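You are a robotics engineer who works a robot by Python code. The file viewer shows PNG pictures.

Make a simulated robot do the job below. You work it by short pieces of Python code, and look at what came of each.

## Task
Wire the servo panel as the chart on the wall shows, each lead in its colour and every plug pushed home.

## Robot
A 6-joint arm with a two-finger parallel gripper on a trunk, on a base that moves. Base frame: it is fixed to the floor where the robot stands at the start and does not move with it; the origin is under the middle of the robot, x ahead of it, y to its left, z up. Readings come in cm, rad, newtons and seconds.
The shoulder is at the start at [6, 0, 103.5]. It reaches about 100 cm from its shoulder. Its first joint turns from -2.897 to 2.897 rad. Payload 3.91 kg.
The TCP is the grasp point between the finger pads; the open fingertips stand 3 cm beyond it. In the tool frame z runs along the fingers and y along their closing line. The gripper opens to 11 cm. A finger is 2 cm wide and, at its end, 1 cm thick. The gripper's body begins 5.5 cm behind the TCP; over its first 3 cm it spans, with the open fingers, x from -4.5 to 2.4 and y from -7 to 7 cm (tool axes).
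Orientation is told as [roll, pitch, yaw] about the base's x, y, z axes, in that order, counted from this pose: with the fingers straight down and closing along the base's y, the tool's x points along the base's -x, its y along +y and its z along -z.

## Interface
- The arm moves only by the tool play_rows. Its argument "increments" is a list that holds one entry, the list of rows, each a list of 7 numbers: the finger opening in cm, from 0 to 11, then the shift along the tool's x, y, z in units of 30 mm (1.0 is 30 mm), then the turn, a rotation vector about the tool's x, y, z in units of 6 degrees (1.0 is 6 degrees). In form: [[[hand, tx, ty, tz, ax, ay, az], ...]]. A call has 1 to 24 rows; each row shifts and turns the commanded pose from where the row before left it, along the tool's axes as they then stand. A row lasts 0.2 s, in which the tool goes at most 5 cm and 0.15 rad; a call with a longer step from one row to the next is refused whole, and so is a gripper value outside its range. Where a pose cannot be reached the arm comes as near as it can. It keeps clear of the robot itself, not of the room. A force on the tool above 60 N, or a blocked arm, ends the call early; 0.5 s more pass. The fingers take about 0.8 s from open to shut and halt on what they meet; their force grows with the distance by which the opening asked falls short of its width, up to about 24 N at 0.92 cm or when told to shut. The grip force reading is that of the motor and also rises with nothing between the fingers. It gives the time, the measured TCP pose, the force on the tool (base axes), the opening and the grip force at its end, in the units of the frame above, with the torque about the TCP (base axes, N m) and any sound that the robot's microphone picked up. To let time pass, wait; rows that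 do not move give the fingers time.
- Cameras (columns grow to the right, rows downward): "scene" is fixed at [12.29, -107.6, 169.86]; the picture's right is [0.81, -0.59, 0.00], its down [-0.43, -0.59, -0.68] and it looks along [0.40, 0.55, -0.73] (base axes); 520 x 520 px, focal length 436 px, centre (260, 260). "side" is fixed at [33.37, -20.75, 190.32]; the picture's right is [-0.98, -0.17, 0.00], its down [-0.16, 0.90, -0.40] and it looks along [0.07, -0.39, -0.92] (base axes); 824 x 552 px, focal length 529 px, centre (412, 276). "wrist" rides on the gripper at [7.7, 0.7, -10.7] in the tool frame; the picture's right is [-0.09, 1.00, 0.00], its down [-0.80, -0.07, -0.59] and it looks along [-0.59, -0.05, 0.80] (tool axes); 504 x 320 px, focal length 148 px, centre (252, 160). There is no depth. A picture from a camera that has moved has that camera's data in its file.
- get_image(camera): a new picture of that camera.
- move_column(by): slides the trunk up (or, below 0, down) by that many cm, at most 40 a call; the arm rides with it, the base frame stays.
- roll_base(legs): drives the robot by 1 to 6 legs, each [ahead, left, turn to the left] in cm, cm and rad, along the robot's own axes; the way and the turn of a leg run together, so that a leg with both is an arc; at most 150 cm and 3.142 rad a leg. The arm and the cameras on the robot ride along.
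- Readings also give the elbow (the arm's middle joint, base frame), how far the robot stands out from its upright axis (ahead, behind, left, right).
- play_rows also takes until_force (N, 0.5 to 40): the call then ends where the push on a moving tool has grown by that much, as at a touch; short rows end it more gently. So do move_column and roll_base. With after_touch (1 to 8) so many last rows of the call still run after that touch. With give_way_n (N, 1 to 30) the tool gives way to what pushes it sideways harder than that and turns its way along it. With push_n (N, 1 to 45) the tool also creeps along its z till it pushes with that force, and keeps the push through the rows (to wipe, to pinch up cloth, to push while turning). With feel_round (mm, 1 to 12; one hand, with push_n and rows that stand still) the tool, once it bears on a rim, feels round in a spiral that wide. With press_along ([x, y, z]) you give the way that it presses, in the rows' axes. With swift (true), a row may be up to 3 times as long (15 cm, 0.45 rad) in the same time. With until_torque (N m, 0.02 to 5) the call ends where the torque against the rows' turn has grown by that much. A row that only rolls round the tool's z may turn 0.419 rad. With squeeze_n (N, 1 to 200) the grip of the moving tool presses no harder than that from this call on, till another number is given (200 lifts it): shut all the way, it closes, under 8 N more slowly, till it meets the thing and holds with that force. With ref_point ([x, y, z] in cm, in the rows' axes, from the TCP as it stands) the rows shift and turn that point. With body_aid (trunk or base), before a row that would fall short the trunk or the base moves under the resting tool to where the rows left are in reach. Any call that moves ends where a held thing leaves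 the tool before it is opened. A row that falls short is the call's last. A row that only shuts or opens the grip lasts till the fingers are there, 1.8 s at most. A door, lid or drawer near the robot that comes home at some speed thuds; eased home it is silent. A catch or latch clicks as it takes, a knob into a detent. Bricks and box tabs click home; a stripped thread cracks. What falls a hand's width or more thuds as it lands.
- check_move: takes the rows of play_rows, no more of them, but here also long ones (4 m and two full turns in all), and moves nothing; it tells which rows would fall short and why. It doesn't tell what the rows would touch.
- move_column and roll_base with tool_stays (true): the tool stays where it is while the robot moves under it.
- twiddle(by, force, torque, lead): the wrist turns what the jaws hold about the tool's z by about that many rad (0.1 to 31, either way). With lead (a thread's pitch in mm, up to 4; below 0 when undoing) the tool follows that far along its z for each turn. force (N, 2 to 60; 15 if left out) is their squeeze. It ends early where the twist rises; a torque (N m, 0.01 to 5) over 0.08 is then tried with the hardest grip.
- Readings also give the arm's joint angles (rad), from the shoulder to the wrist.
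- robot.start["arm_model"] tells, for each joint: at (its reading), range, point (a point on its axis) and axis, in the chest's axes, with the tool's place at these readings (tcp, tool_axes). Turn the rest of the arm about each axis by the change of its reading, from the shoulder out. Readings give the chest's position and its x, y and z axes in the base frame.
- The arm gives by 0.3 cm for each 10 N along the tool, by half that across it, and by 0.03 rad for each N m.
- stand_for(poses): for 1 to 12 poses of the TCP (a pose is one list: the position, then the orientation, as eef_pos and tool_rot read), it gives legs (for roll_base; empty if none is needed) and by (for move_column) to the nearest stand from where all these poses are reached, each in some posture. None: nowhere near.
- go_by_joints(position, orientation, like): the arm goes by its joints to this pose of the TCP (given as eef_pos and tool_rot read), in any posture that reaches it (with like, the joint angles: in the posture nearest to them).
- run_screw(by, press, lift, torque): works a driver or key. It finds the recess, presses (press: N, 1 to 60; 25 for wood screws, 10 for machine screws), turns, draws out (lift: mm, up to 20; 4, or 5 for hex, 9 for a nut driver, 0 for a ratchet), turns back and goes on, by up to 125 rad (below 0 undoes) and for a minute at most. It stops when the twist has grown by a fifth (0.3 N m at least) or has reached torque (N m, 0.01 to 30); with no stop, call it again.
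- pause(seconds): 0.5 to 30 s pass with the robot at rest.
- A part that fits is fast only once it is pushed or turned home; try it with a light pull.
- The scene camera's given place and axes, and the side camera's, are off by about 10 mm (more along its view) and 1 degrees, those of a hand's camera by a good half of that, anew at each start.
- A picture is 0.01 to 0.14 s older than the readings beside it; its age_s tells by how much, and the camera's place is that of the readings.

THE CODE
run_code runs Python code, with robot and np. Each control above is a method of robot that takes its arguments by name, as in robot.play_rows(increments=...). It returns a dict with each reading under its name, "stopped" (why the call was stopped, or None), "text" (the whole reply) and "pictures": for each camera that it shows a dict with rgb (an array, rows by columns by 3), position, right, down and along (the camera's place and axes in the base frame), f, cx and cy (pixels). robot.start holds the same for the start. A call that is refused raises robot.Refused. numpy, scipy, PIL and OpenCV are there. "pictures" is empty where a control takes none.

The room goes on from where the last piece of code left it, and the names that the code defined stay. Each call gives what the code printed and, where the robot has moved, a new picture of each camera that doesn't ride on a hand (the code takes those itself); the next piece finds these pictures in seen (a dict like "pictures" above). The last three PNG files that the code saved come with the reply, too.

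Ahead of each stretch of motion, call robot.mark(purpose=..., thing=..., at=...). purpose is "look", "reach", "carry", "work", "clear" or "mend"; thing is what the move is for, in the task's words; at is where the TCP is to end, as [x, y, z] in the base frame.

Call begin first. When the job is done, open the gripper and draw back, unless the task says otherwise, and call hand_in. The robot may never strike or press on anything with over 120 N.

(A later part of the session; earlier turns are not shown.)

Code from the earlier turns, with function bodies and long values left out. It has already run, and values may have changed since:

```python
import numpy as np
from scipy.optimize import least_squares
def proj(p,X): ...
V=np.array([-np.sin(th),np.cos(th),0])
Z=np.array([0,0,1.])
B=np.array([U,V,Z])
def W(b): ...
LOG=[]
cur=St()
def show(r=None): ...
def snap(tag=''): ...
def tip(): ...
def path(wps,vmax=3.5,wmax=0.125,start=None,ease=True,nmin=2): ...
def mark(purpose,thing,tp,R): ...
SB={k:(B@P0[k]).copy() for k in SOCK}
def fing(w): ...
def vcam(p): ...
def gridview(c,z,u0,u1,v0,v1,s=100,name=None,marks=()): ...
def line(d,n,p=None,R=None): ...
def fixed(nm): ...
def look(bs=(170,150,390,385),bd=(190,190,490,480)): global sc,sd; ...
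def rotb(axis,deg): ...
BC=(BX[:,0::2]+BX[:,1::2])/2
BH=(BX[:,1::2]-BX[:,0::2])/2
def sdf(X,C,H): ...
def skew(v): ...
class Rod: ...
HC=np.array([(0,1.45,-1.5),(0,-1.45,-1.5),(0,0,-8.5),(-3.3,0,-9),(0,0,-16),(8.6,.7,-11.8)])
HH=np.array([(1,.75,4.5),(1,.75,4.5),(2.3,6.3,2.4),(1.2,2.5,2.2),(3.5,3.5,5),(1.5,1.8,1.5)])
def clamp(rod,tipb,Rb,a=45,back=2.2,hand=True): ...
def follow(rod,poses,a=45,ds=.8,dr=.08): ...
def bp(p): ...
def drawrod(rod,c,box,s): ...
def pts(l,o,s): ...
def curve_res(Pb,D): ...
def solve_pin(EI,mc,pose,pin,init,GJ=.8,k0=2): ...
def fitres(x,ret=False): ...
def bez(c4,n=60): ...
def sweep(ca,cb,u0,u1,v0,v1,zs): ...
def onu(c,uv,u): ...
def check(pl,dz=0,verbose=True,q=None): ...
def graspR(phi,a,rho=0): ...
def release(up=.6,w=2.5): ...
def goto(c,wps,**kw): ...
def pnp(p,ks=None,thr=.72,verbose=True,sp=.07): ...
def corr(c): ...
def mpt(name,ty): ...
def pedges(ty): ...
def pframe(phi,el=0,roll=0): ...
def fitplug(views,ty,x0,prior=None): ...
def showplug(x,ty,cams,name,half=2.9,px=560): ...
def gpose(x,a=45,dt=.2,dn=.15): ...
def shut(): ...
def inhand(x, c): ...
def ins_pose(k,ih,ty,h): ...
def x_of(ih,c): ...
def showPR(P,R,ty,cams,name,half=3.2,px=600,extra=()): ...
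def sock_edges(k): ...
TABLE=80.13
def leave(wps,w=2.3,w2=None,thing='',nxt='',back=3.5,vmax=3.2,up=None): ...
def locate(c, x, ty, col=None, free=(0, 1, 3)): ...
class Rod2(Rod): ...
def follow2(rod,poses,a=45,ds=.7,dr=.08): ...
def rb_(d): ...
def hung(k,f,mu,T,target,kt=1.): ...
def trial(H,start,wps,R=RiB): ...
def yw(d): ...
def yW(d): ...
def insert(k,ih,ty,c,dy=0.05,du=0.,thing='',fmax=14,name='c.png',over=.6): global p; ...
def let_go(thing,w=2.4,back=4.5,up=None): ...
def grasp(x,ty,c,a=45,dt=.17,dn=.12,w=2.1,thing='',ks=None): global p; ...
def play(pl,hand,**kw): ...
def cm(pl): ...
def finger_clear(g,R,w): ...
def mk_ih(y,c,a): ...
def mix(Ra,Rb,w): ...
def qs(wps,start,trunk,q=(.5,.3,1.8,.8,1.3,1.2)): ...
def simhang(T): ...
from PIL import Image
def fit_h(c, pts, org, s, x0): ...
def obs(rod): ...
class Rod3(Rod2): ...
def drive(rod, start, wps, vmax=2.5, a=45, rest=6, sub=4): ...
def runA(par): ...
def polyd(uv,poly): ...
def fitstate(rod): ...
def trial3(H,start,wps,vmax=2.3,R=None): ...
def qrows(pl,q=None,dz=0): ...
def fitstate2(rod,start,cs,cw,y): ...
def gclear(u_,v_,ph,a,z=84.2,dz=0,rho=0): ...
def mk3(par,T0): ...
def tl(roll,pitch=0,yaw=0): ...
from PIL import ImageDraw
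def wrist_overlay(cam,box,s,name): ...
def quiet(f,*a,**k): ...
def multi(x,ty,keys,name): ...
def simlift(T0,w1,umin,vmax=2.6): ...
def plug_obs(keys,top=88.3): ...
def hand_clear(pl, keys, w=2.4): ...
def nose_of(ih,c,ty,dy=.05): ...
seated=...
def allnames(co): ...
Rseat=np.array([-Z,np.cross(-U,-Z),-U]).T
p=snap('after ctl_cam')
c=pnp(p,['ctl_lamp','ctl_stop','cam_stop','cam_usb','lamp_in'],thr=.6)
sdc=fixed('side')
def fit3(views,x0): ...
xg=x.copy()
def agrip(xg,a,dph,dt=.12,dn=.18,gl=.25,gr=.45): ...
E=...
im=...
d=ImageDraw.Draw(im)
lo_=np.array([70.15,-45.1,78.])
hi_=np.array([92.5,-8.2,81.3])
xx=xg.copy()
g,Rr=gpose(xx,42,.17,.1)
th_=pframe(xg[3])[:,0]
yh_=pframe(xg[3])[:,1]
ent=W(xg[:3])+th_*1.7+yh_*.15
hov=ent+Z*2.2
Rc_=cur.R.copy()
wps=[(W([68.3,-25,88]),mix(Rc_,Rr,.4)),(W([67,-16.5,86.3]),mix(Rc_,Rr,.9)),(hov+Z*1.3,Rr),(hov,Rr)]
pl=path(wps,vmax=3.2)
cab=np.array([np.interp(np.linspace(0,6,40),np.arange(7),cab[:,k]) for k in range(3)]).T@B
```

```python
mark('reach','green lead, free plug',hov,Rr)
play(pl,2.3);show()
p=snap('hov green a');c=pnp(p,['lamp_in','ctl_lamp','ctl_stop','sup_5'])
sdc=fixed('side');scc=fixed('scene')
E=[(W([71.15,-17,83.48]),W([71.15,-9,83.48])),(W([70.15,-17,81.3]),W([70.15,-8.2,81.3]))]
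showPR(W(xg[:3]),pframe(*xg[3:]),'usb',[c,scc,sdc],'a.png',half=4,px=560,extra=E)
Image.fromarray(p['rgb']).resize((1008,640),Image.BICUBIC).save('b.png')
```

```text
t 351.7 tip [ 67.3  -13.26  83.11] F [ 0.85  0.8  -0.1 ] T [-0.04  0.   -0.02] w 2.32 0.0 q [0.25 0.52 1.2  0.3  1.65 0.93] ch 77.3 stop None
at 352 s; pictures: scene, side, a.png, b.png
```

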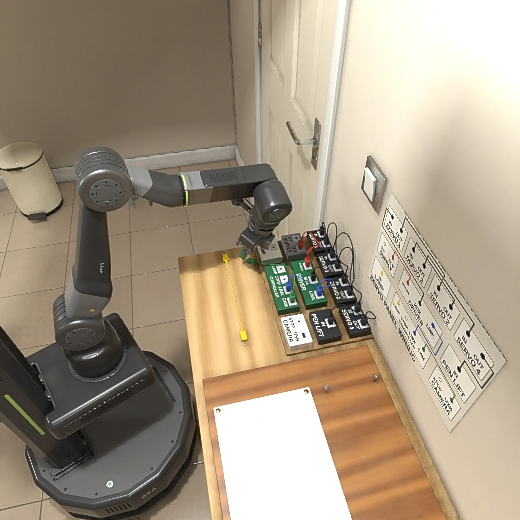

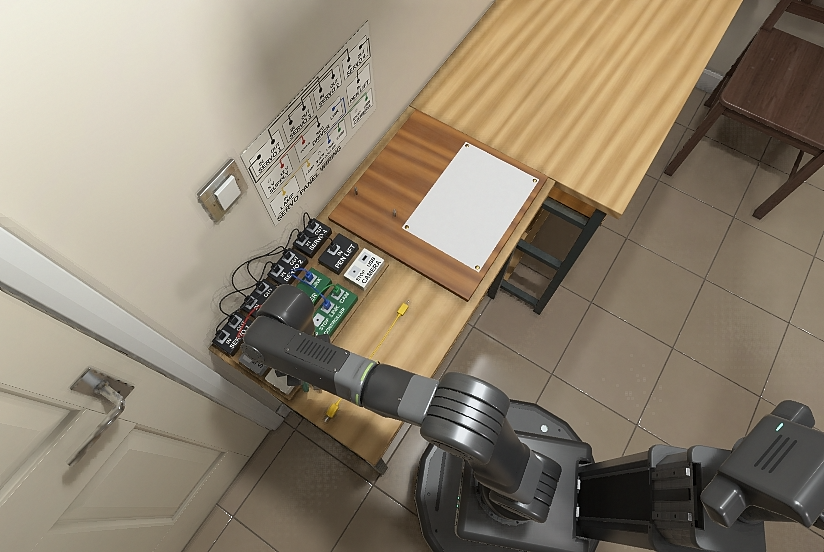

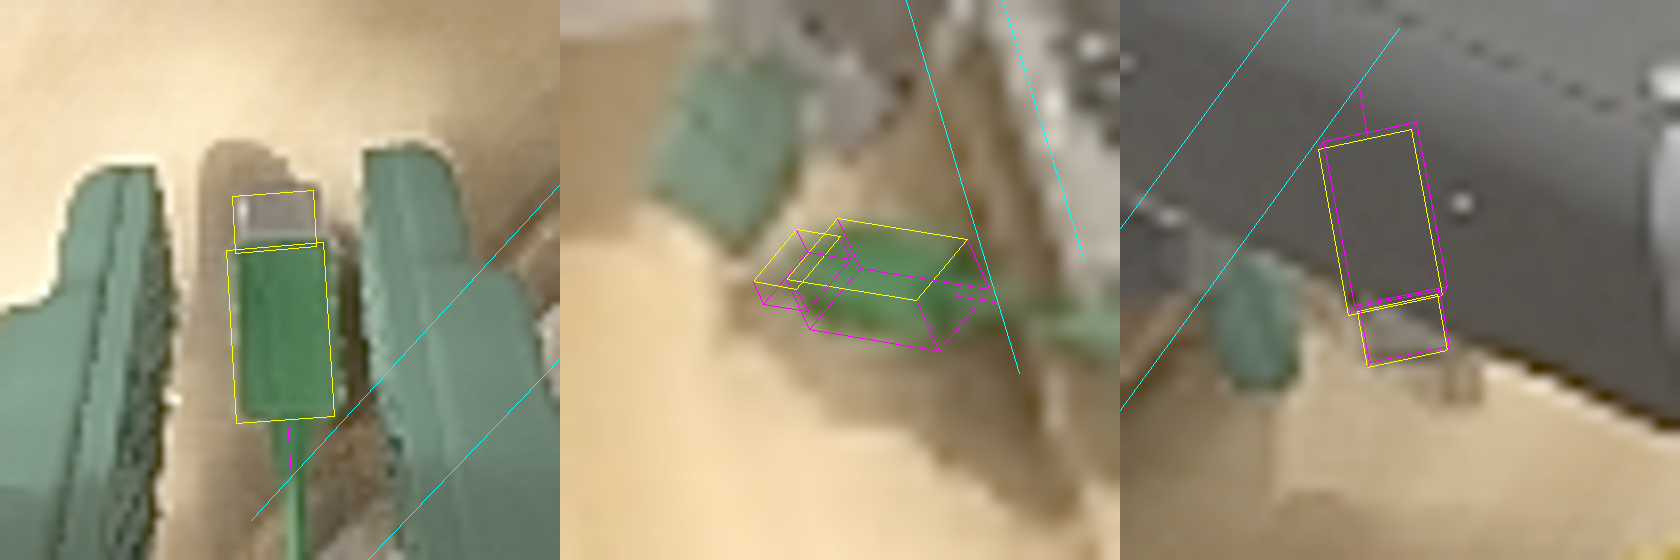

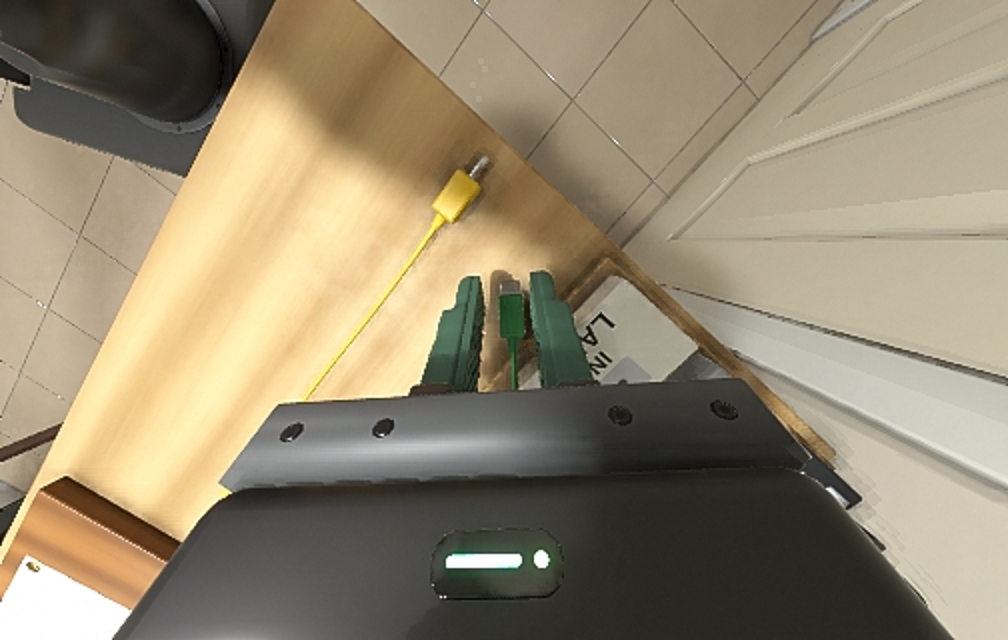

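```python
x1=locate(c,xg,'usb',col=(-1,.9,0))
x1[3]=xg[3]
ent=W(x1[:3])+th_*1.6+yh_*.12;ent[2]=80.87
sw=ent+yh_*2.0-th_*.1
fin=W(x1[:3])+yh_*1.65+th_*.35;fin[2]=81.15
pl=path([(ent+Z*.7,Rr),(ent,Rr)],vmax=.8,ease=False)
st=(ent,Rr)
pl+=path([(sw,Rr)],start=st,vmax=.5,ease=False)
pl+=path([(sw-yh_*.33-th_*.35+Z*.1,Rr),(fin,Rr)],start=(sw,Rr),vmax=.5,ease=False)
print(len(pl),[float(finger_clear(a+3*R_[:,2],R_,2.3)) for a,R_ in pl])
mark('reach','green lead, free plug (eased out from the LAMP module)',fin,Rr)
r=play(pl,2.3,until_force=6);show()
p=snap('eased green a');c=pnp(p,['lamp_in'])
sdc=fixed('side');scc=fixed('scene')
x2=x1.copy();x2[:3]+=B@yh_*1.68
showPR(W(x2[:3]),pframe(*x2[3:]),'usb',[c,scc,sdc],'a.png',half=4,px=560,extra=E)
```

```text
located [ 68.68 -14.49  81.03  47.65  20.63  -2.25] 27.1
11 [0.78, 0.48, 0.3, 0.41, 0.41, 0.41, 0.41, 0.41, 0.5, 0.59, 0.55]
t 354.6 tip [ 67.33 -15.53  81.24] F [-0.22 -0.75 -0.1 ] T [0.   0.02 0.01] w 2.32 0.0 q [0.29 0.53 1.24 0.29 1.61 0.88] ch 77.3 stop None
at 355 s; pictures: scene, side, a.png
```

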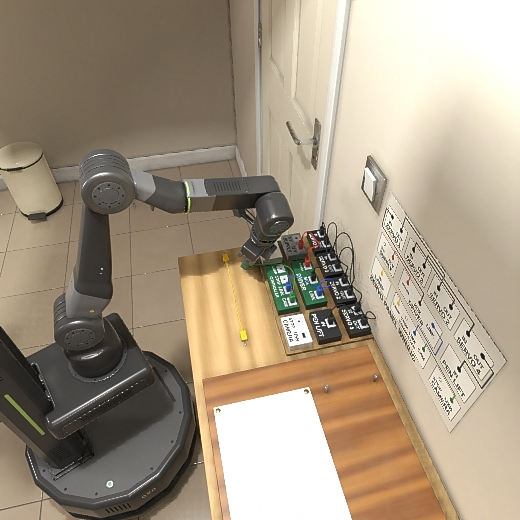

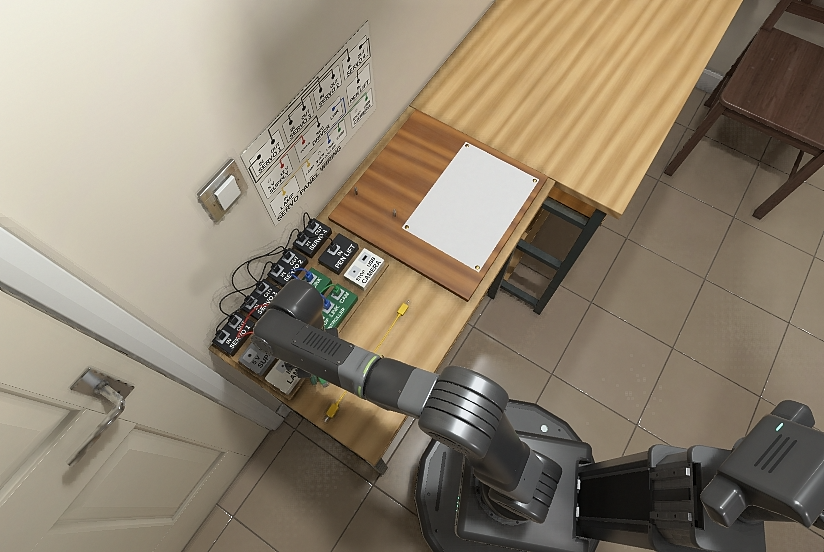

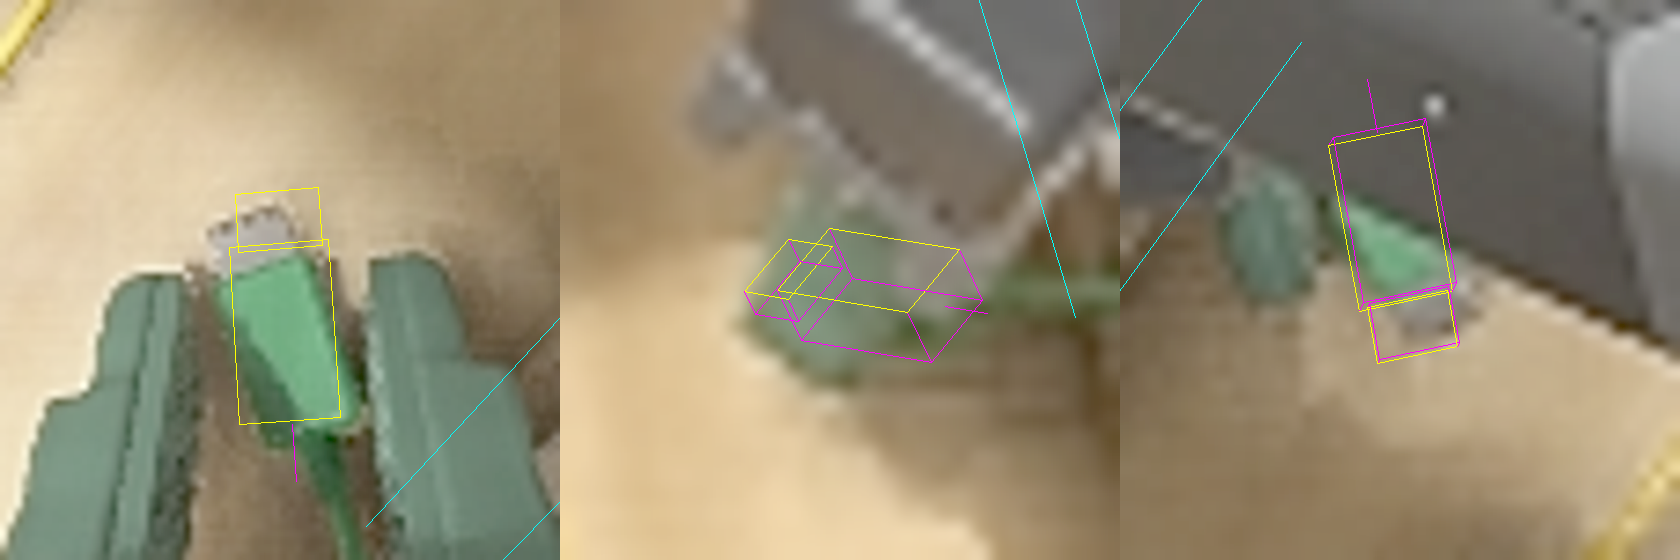

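```python
Image.fromarray(p['rgb']).crop((225,112,285,182)).resize((840,980),Image.BICUBIC).point(lambda v:int(255*(v/255)**.7)).save('a.png')
Image.fromarray(sdc['rgb']).crop((305,365,335,395)).resize((750,750),Image.BICUBIC).point(lambda v:int(255*(v/255)**.7)).save('b.png')
Image.fromarray(scc['rgb']).crop((235,245,305,300)).resize((980,770),Image.BICUBIC).point(lambda v:int(255*(v/255)**.7)).save('c.png')
```

```text
at 355 s; pictures: a.png, b.png, c.png
```

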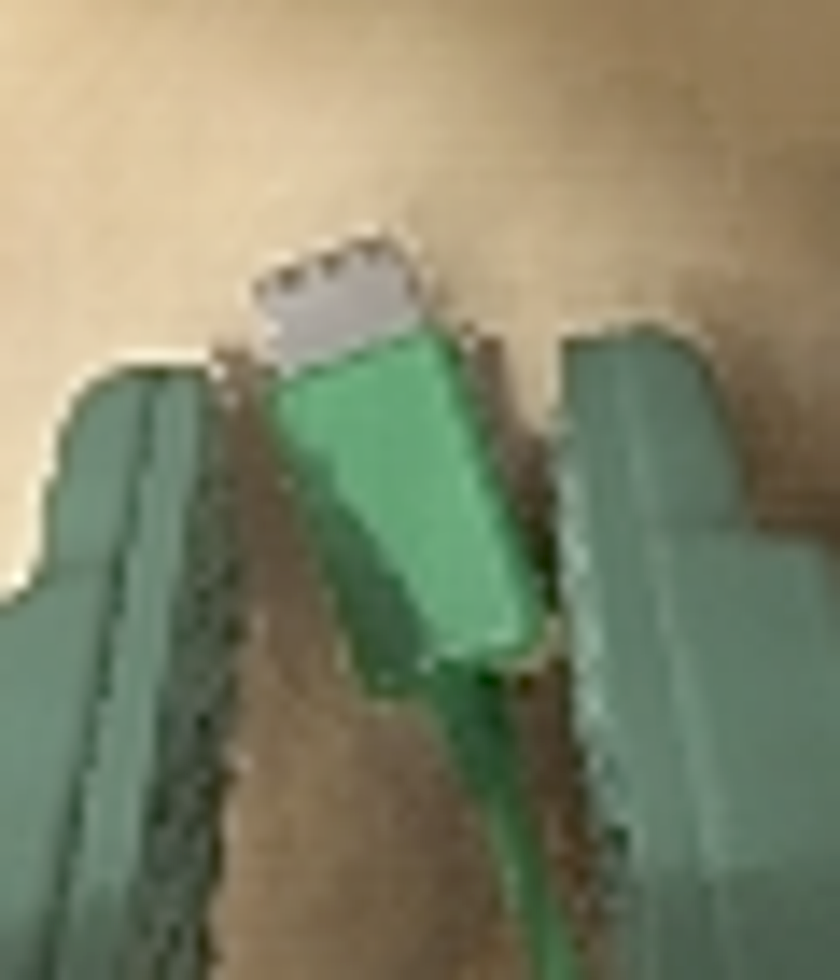

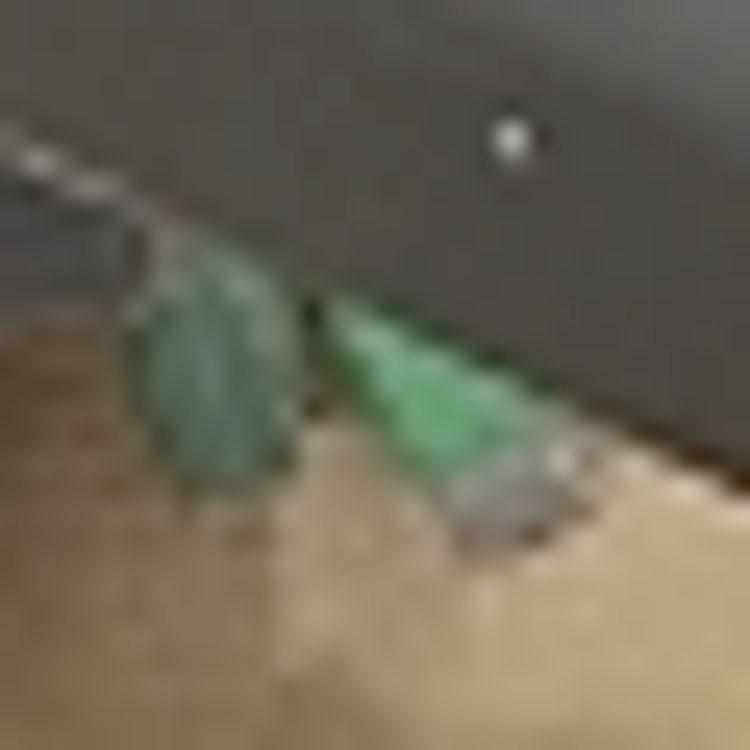

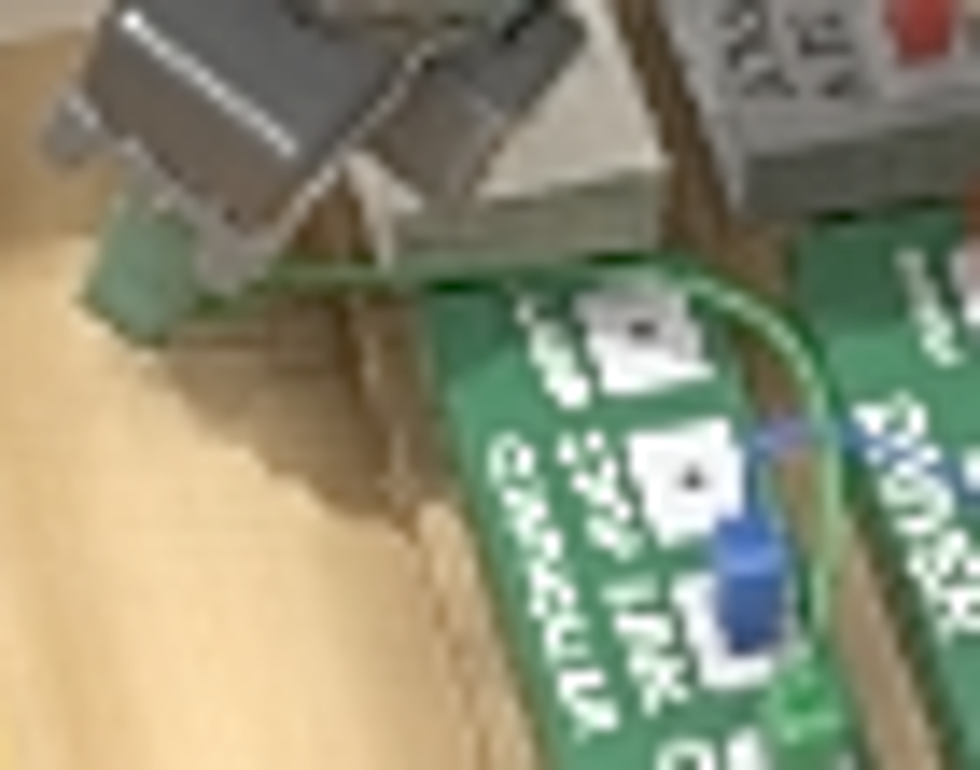

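```python
def fit4(views,x0,zt=80.12):
    def rs(x):
        R=pframe(*x[3:]);lowest=min((W(x[:3])+np.array([(2.1,s*.6,-.225) for s in(1,-1)]+[(1.25,s*.7,-.5) for s in(1,-1)])@R.T)[:,2])
        return np.r_[np.concatenate([((proj(c_,W(x[:3])+np.array([a for a,b in d])@R.T)-(np.array(o)+np.array([b for a,b in d])/s))/sg).ravel() for c_,d,o,s,sg in views]),(lowest-zt)/.04,(x[4]-20)/8,x[5]/4]
    o=least_squares(rs,np.array(x0,float),x_scale=[1,1,1,30,30,30]);print(o.x,np.sqrt(np.diag(np.linalg.inv(o.jac.T@o.jac))),o.fun.round(1));return o.x
dw_=[((1.25,.7,.45),(262,395)),((1.25,-.7,.45),(437,322)),((-1.25,.7,.45),(368,700)),((-1.25,-.7,.45),(548,640)),((2.1,.6,.2),(250,285)),((2.1,-.6,.2),(400,228))]
ds_=[((2.1,0,0),(540,540)),((1.25,-.7,.5),(435,505)),((1.25,.7,.5),(580,410))]
x=fit4([(c,dw_,(225,112),14,.4),(sdc,ds_,(305,365),25,.8)],[67.6,-15.7,81,28,20,0])
showPR(W(x[:3]),pframe(*x[3:]),'usb',[c,scc,sdc],'a.png',half=4,px=560,extra=E)
xx=x.copy();xx[5]=0;xx[4]=19.5
g,Rr2=gpose(xx,42,.17,.08);print(B@g,finger_clear(g,Rr2,2.3));check([(g-3*Rr2[:,2],Rr2)])
```

```text
[ 67.68 -15.81  81.08  29.51  20.48  -1.92] [0.02 0.03 0.11 0.68 2.96 3.  ] [ 0.2 -1.4  0.3 -0.2 -0.   0.7  0.2  0.1 -0.3  0.2 -0.8  0.2 -0.2 -0.4 -0.9 -1.  -0.5 -0.2 -0.2  0.1 -0.5]
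[ 67.52 -15.72  81.09] 0.48
{'n': 1.0, 'wall': 12.6, 'switch': 13.8, 'floor': 3.7, 'lim': 0.31, 'j6': (1.69, 1.69), 'dq': 0.23, 'err': 0.0} qend [0.27 0.58 1.18 0.24 1.69 0.65]
at 355 s; pictures: a.png
```

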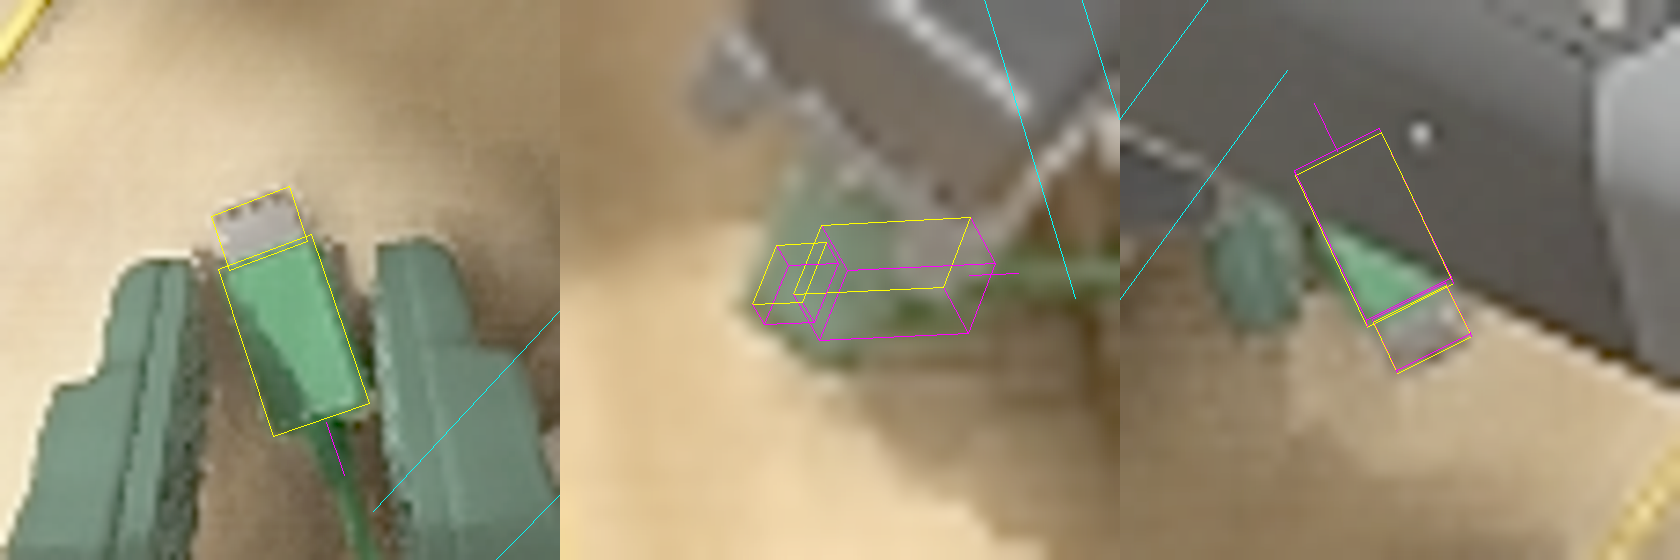

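```python
xx[4]=20
g,Rr2=gpose(xx,42,.15,.08)
mark('reach','green lead, free plug',g,Rr2)
pl=path([(g,Rr2)],vmax=.5,wmax=.1,ease=False);print(len(pl))
r=play(pl,2.3,until_force=6)
if not r['stopped']:
    shut();p=snap('grip');c=pnp(p,['lamp_in'])
    y=locate(c,xx,'usb',col=(-1,.9,0));ih=mk_ih(y,c,42)
    sdc=fixed('side');scc=fixed('scene')
    showPR(*x_of(ih,c),'usb',[c,scc,sdc],'a.png',half=3.2,px=560)
    g,Rs_=ins_pose('cam_usb',ih,'usb',1.15)
    Rc_=cur.R.copy()
    wps=[(tip()+W([-.3,-.8,3.5]),mix(Rc_,Rs_,.06)),(W([67,-26,89.5]),mix(Rc_,Rs_,.45)),(W([69.5,-38,90]),mix(Rc_,Rs_,.85)),(W([73.8,-42.4,88.3]),Rs_),(g,Rs_)]
    pl=path(wps,vmax=2.6);print(len(pl),B@g);check(pl);print([hand_clear([s_],seated,1.4) for s_ in pl])
else: show()
```

```text
3
t 356.4 tip [ 67.57 -15.66  81.07] F [ 0.3  -0.96 -0.6 ] T [-0.02 -0.01  0.01] w 1.39 23.6 q [0.27 0.58 1.19 0.23 1.69 0.65] ch 77.3 stop None
located [ 67.7  -15.72  81.08  29.62  20.     0.  ] 31.0
in hand t,n -0.1827522179069421 -0.026817922526248077
16 [ 75.25 -42.63  86.54]
{'n': 16.0, 'wall': 13.1, 'switch': 13.5, 'floor': 5.1, 'lim': 0.31, 'j6': (0.58, 1.7), 'dq': 0.16, 'err': 0.0} qend [ 0.8   0.33  1.5   0.55  0.58 -0.75]
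[7.4, 8.02, 9.0, 9.74, 8.66, 8.13, 7.61, 7.0, 6.78, 6.28, 6.21, 6.66, 7.25, 7.48, 7.11, 6.2]
at 356 s; pictures: scene, side, a.png
```

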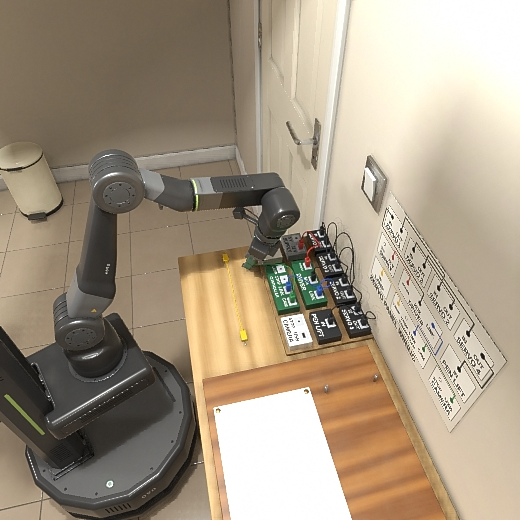

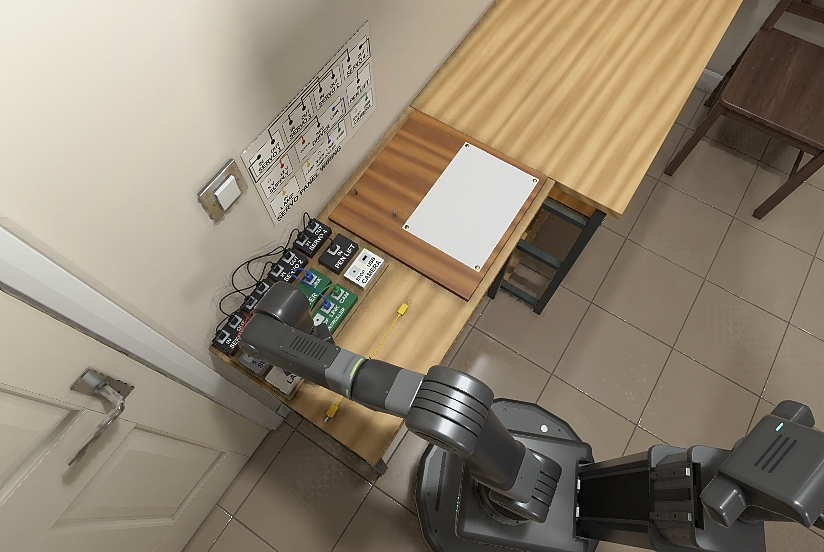

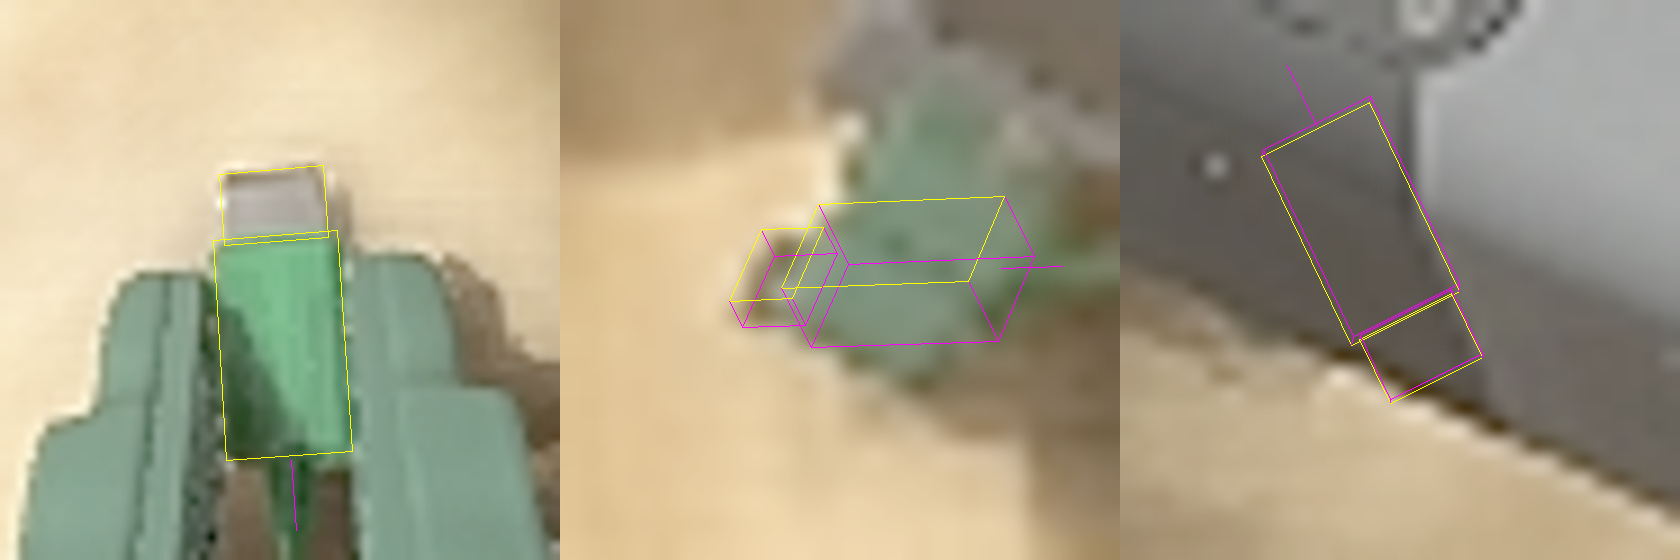

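```python
mark('carry','green lead plug to CAMERA USB',g,Rs_)
play(pl,0);show()
p=snap('above cam_usb');c=pnp(p,['ctl_lamp','ctl_stop','cam_stop','cam_usb'],thr=.6)
sdc=fixed('side');scc=fixed('scene')
showPR(*x_of(ih,c),'usb',[c,scc,sdc],'c.png',extra=sock_edges('cam_usb'),px=560)
Image.fromarray(p['rgb']).resize((1008,640),Image.BICUBIC).save('b.png')
print(nose_of(ih,c,'usb'),SB['cam_usb'])
```

```text
t 360.2 tip [ 75.09 -42.59  86.6 ] F [ 0.53 -0.21 -0.6 ] T [ 0.01 -0.02 -0.01] w 1.39 24.5 q [ 0.81  0.32  1.51  0.55  0.58 -0.74] ch 77.3 stop None
pnp {'ctl_stop': 0.03, 'cam_stop': 0.13, 'cam_usb': 0.15} corr [-0.01 -0.04 -0.03] tip [ 75.14 -42.62  86.63]
[ 75.17 -42.57  84.71] [ 75.27 -42.59  83.48]
at 360 s; pictures: scene, side, c.png, b.png
```

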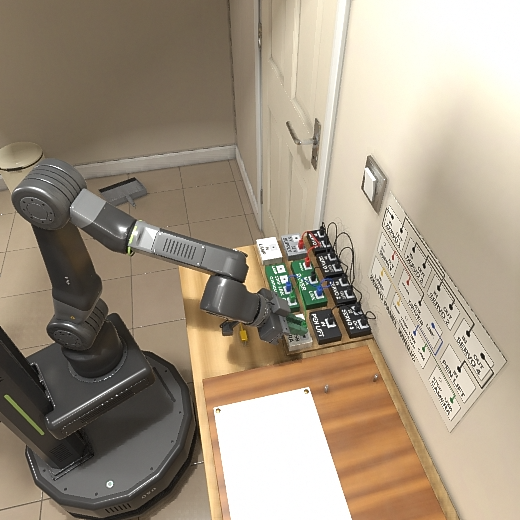

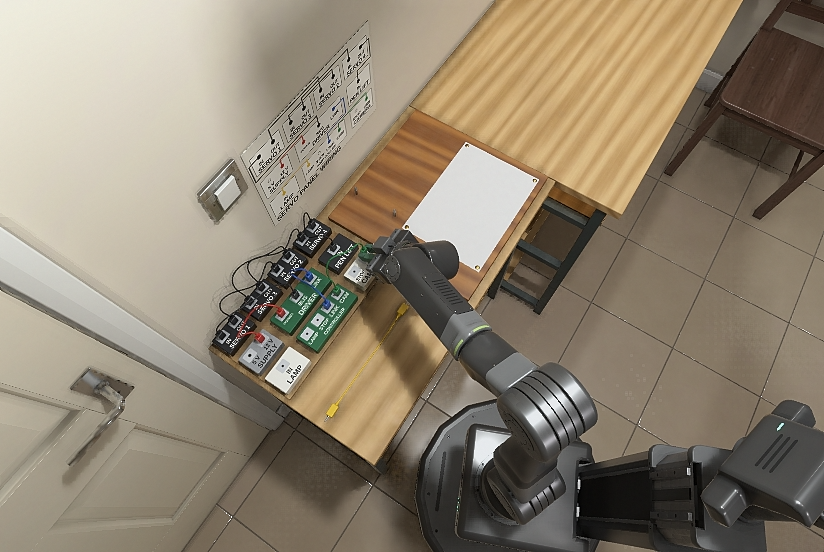

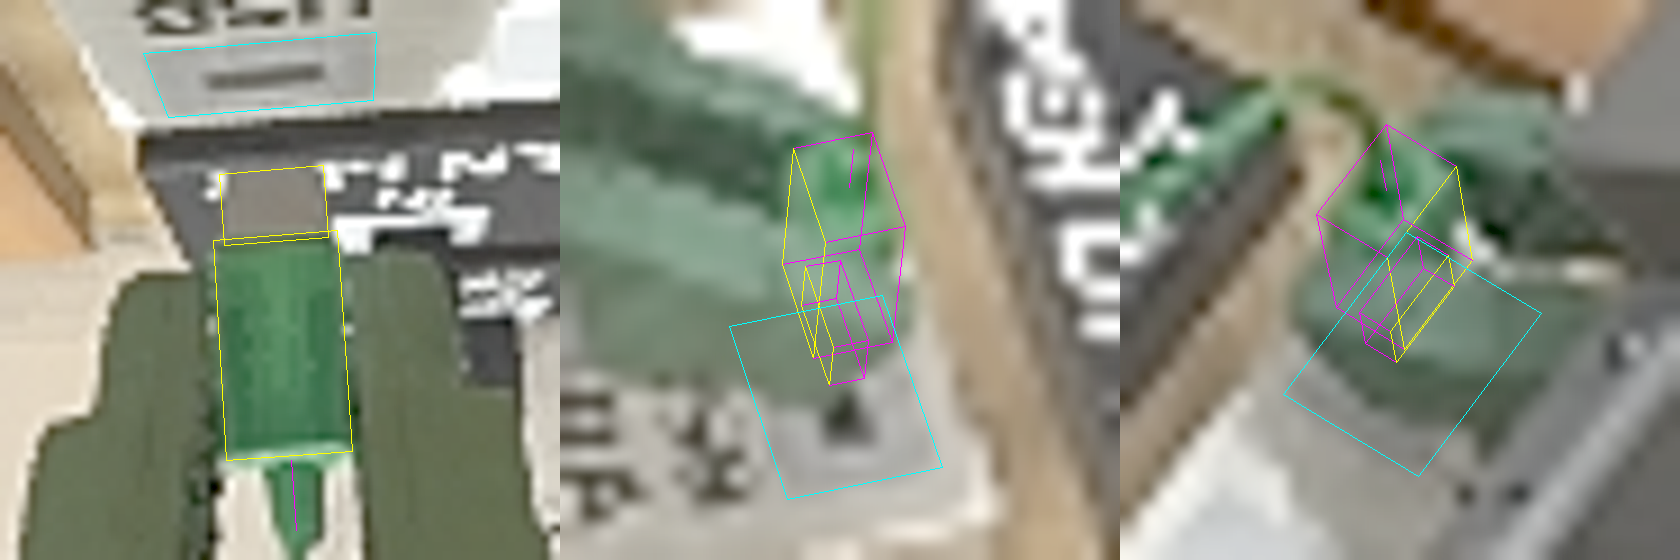

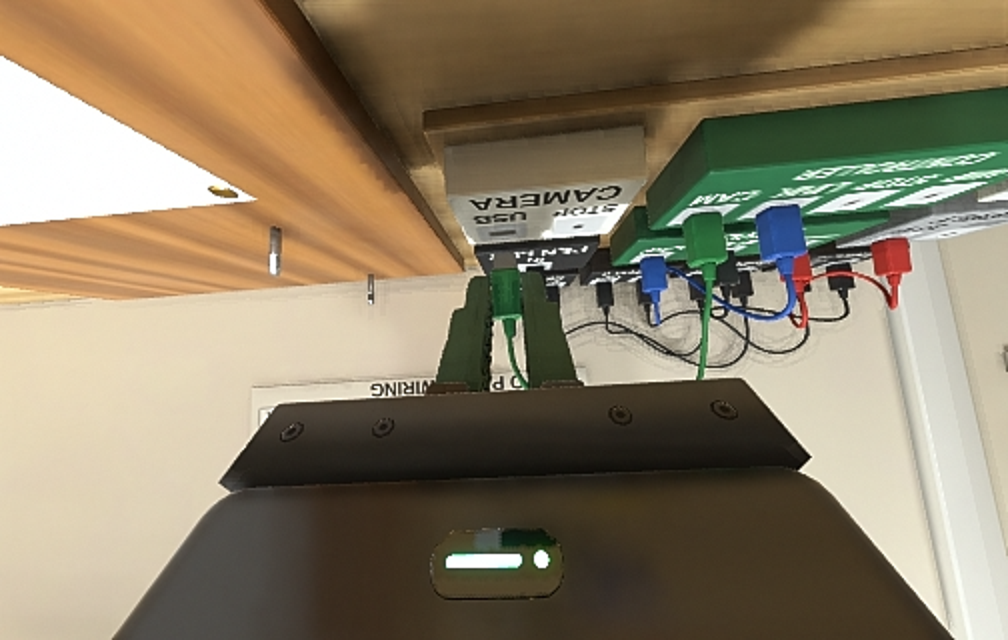

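```python
r=insert('cam_usb',ih,'usb',c,thing='green lead plug into CAMERA USB',over=.58,fmax=15)
c2=pnp(p,['ctl_lamp','ctl_stop','cam_stop'],thr=.55)
showPR(W(SB['cam_usb']+[0,0,1.25]),Rseat,'usb',[c2],'a.png',half=2.2,px=700,extra=sock_edges('cam_usb'));print(nose_of(ih,c2,'usb'))
```

```text
offset [ 0.1  -0.02 -1.23]
t 363.1 tip [ 75.1  -42.71  84.53] F [-0.51  1.96 13.1 ] T [ 0.09 -0.24  0.04] w 1.39 23.9 q [ 0.82  0.35  1.53  0.62  0.54 -0.84] ch 77.6 stop None
depth 0.84 of 0.85 heard snap
pnp {'cam_stop': 0.06} corr [0.   0.03 0.05] tip [ 75.16 -42.69  84.55]
[ 75.21 -42.65  82.64]
at 363 s; pictures: scene, side, c.png, a.png
```

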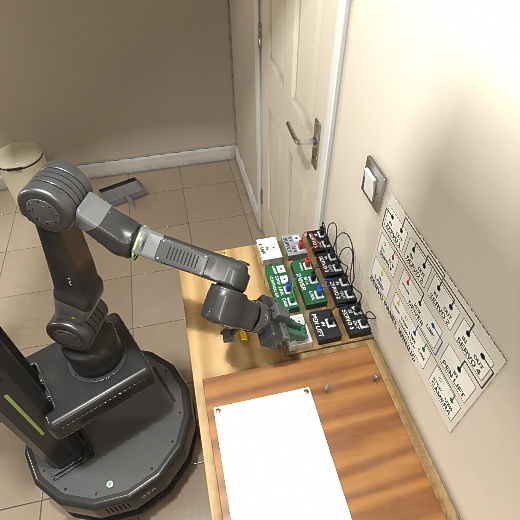

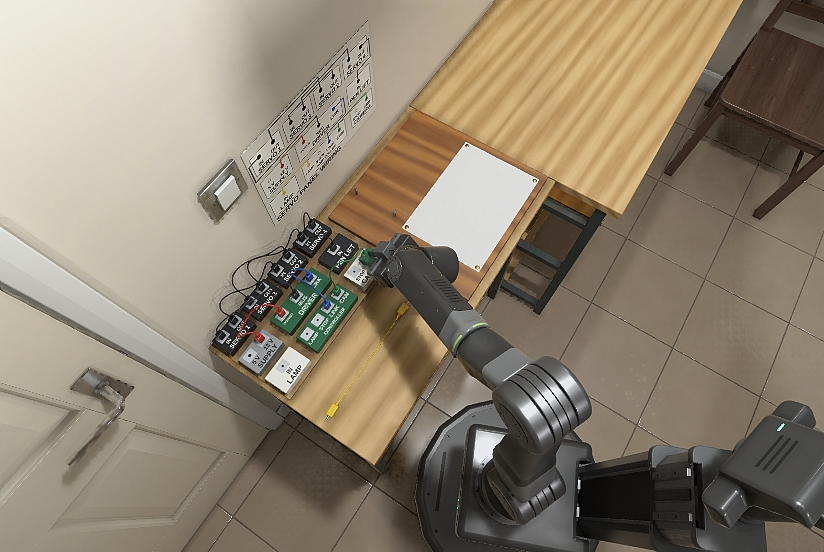

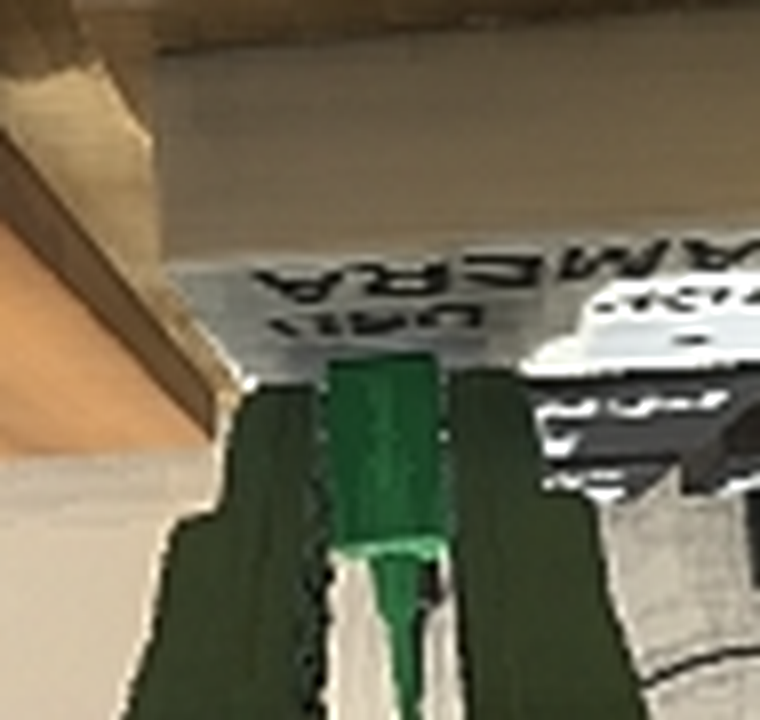

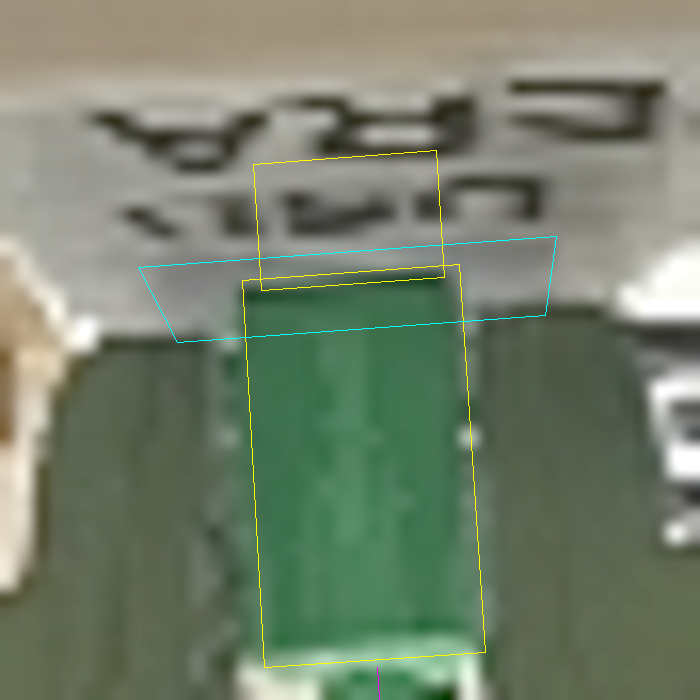

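```python
seated.append('cam_usb')
pb=[l for l in LOG if l['tag']=='hov green a'][-1];cb=pnp(pb,['lamp_in'])
x=locate(cb,np.array([61.8,-11.35,TABLE+.5,90,0,0]),'jack',col=(0,.3,-1))
sdc=fixed('side')
showplug(x,'jack',[cb,sdc],'a.png')
x[3]=90
g,Rr=gpose(x,45,.17,.12);hov=g+Z*1.7-pframe(*x[3:])[:,0]*.4
wps=[(W([67.5,-35,88.7]),mix(cur.R,Rr,.2)),(W([63,-21,87.5]),mix(cur.R,Rr,.75)),(hov+W([0,-1.3,1.9]),Rr),(hov,Rr)]
t0=tip();t1=t0-3.5*cur.R[:,2]+Z*.8
pl=path([(t1,cur.R)]+wps,vmax=3.3);print(len(pl));check(pl);print([hand_clear([s_],seated,2.3) for s_ in pl])
check(pl+[(g-3*Rr[:,2],Rr)])
ih_=mk_ih(x,dict(tcp=g-3*Rr[:,2],R=Rr),45)
g2,Rs_=ins_pose('ctl_lamp',ih_,'jack',1.15);g3,_=ins_pose('ctl_lamp',ih_,'jack',-1.9)
pl2=path([(g+W([0,-.5,3.2]),mix(Rr,Rs_,.08)),(W([65,-15,87.5]),mix(Rr,Rs_,.55)),(W([72,-20.5,88]),mix(Rr,Rs_,.96)),(g2,Rs_),(g3,Rs_)],start=(g,Rr),vmax=2.5)
check(pl+[(g-3*Rr[:,2],Rr)]+pl2)
```

```text
located [ 62.08 -11.45  80.63  88.91   0.     0.  ] 21.1
21
{'n': 21.0, 'wall': 21.8, 'switch': 22.7, 'floor': 5.1, 'lim': 0.53, 'j6': (0.57, 1.47), 'dq': 0.24, 'err': 0.01} qend [0.47 0.35 1.55 0.8  1.39 1.3 ]
[0.53, 2.43, 3.97, 5.84, 6.35, 6.77, 7.41, 7.63, 7.95, 8.38, 8.76, 9.2, 9.75, 10.44, 10.72, 10.14, 9.66, 9.4, 8.99, 8.61, 8.62]
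{'n': 22.0, 'wall': 21.8, 'switch': 22.7, 'floor': 3.4, 'lim': 0.53, 'j6': (0.57, 1.47), 'dq': 0.24, 'err': 0.01} qend [0.46 0.37 1.57 0.81 1.35 1.27]
in hand t,n -0.17000000000000182 -0.12000000000000452
{'n': 43.0, 'wall': 20.2, 'switch': 22.7, 'floor': 3.4, 'lim': 0.53, 'j6': (0.3, 1.47), 'dq': 0.24, 'err': 0.01} qend [ 0.25  0.27  1.81 -0.39  0.3   0.49]
at 363 s; pictures: a.png
```

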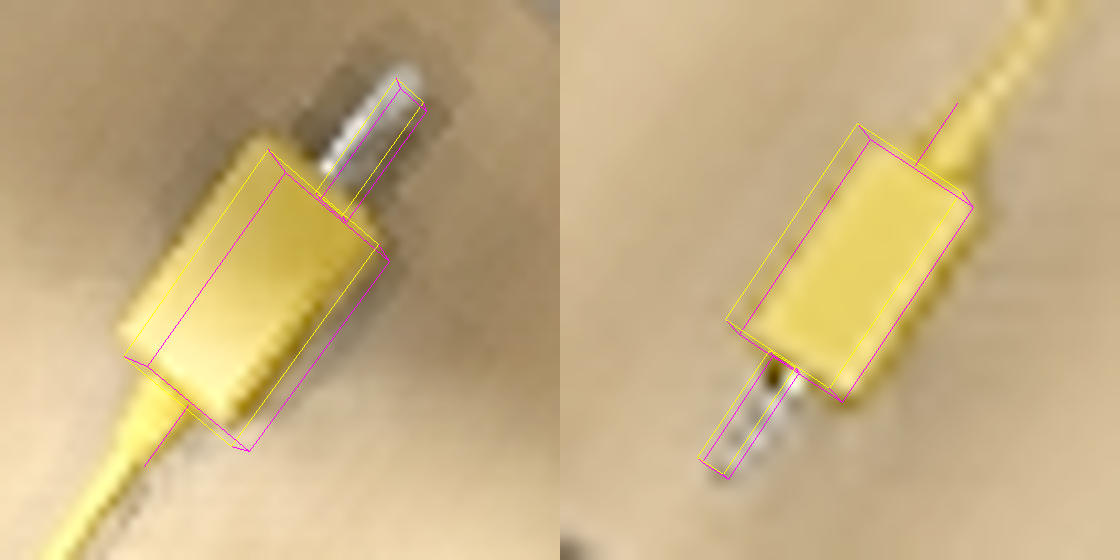

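```python
x=np.array([61.85,-11.33,TABLE+.5,90,0,0])
g,Rr=gpose(x,45,.17,.12);hov=g+Z*1.7-pframe(*x[3:])[:,0]*.4
wps=[(W([67.5,-35,88.7]),mix(cur.R,Rr,.2)),(W([63,-21,87.5]),mix(cur.R,Rr,.75)),(hov+W([0,-1.3,1.9]),Rr),(hov,Rr)]
leave(wps,w=2.2,w2=2.3,thing='green lead plug',nxt='yellow lead, left plug',vmax=3.3)
p=snap('hov yellow a');c=pnp(p,['lamp_in','ctl_lamp','sup_5'])
x=locate(c,x,'jack',col=(0,.6,-1));showplug(x,'jack',[c],'a.png')
Image.fromarray(p['rgb']).resize((1008,640),Image.BICUBIC).save('b.png')
```

```text
{'n': 24.0, 'wall': 20.8, 'switch': 22.9, 'floor': 5.1, 'lim': 0.53, 'j6': (0.55, 1.47), 'dq': 0.24, 'err': 0.01} qend [0.47 0.35 1.55 0.8  1.38 1.3 ]
t 370.0 tip [ 61.67 -11.65  82.57] F [-0.21  1.   -1.  ] T [ 0.04 -0.02 -0.02] w 2.3 0.1 q [0.47 0.34 1.55 0.8  1.4  1.3 ] ch 77.5 stop None
pnp {'lamp_in': 0.02} corr [0.02 0.01 0.02] tip [ 61.6  -11.54  82.63]
located [ 62.   -11.32  80.63  88.74   0.     0.  ] 28.6
at 370 s; pictures: scene, side, a.png, b.png
```

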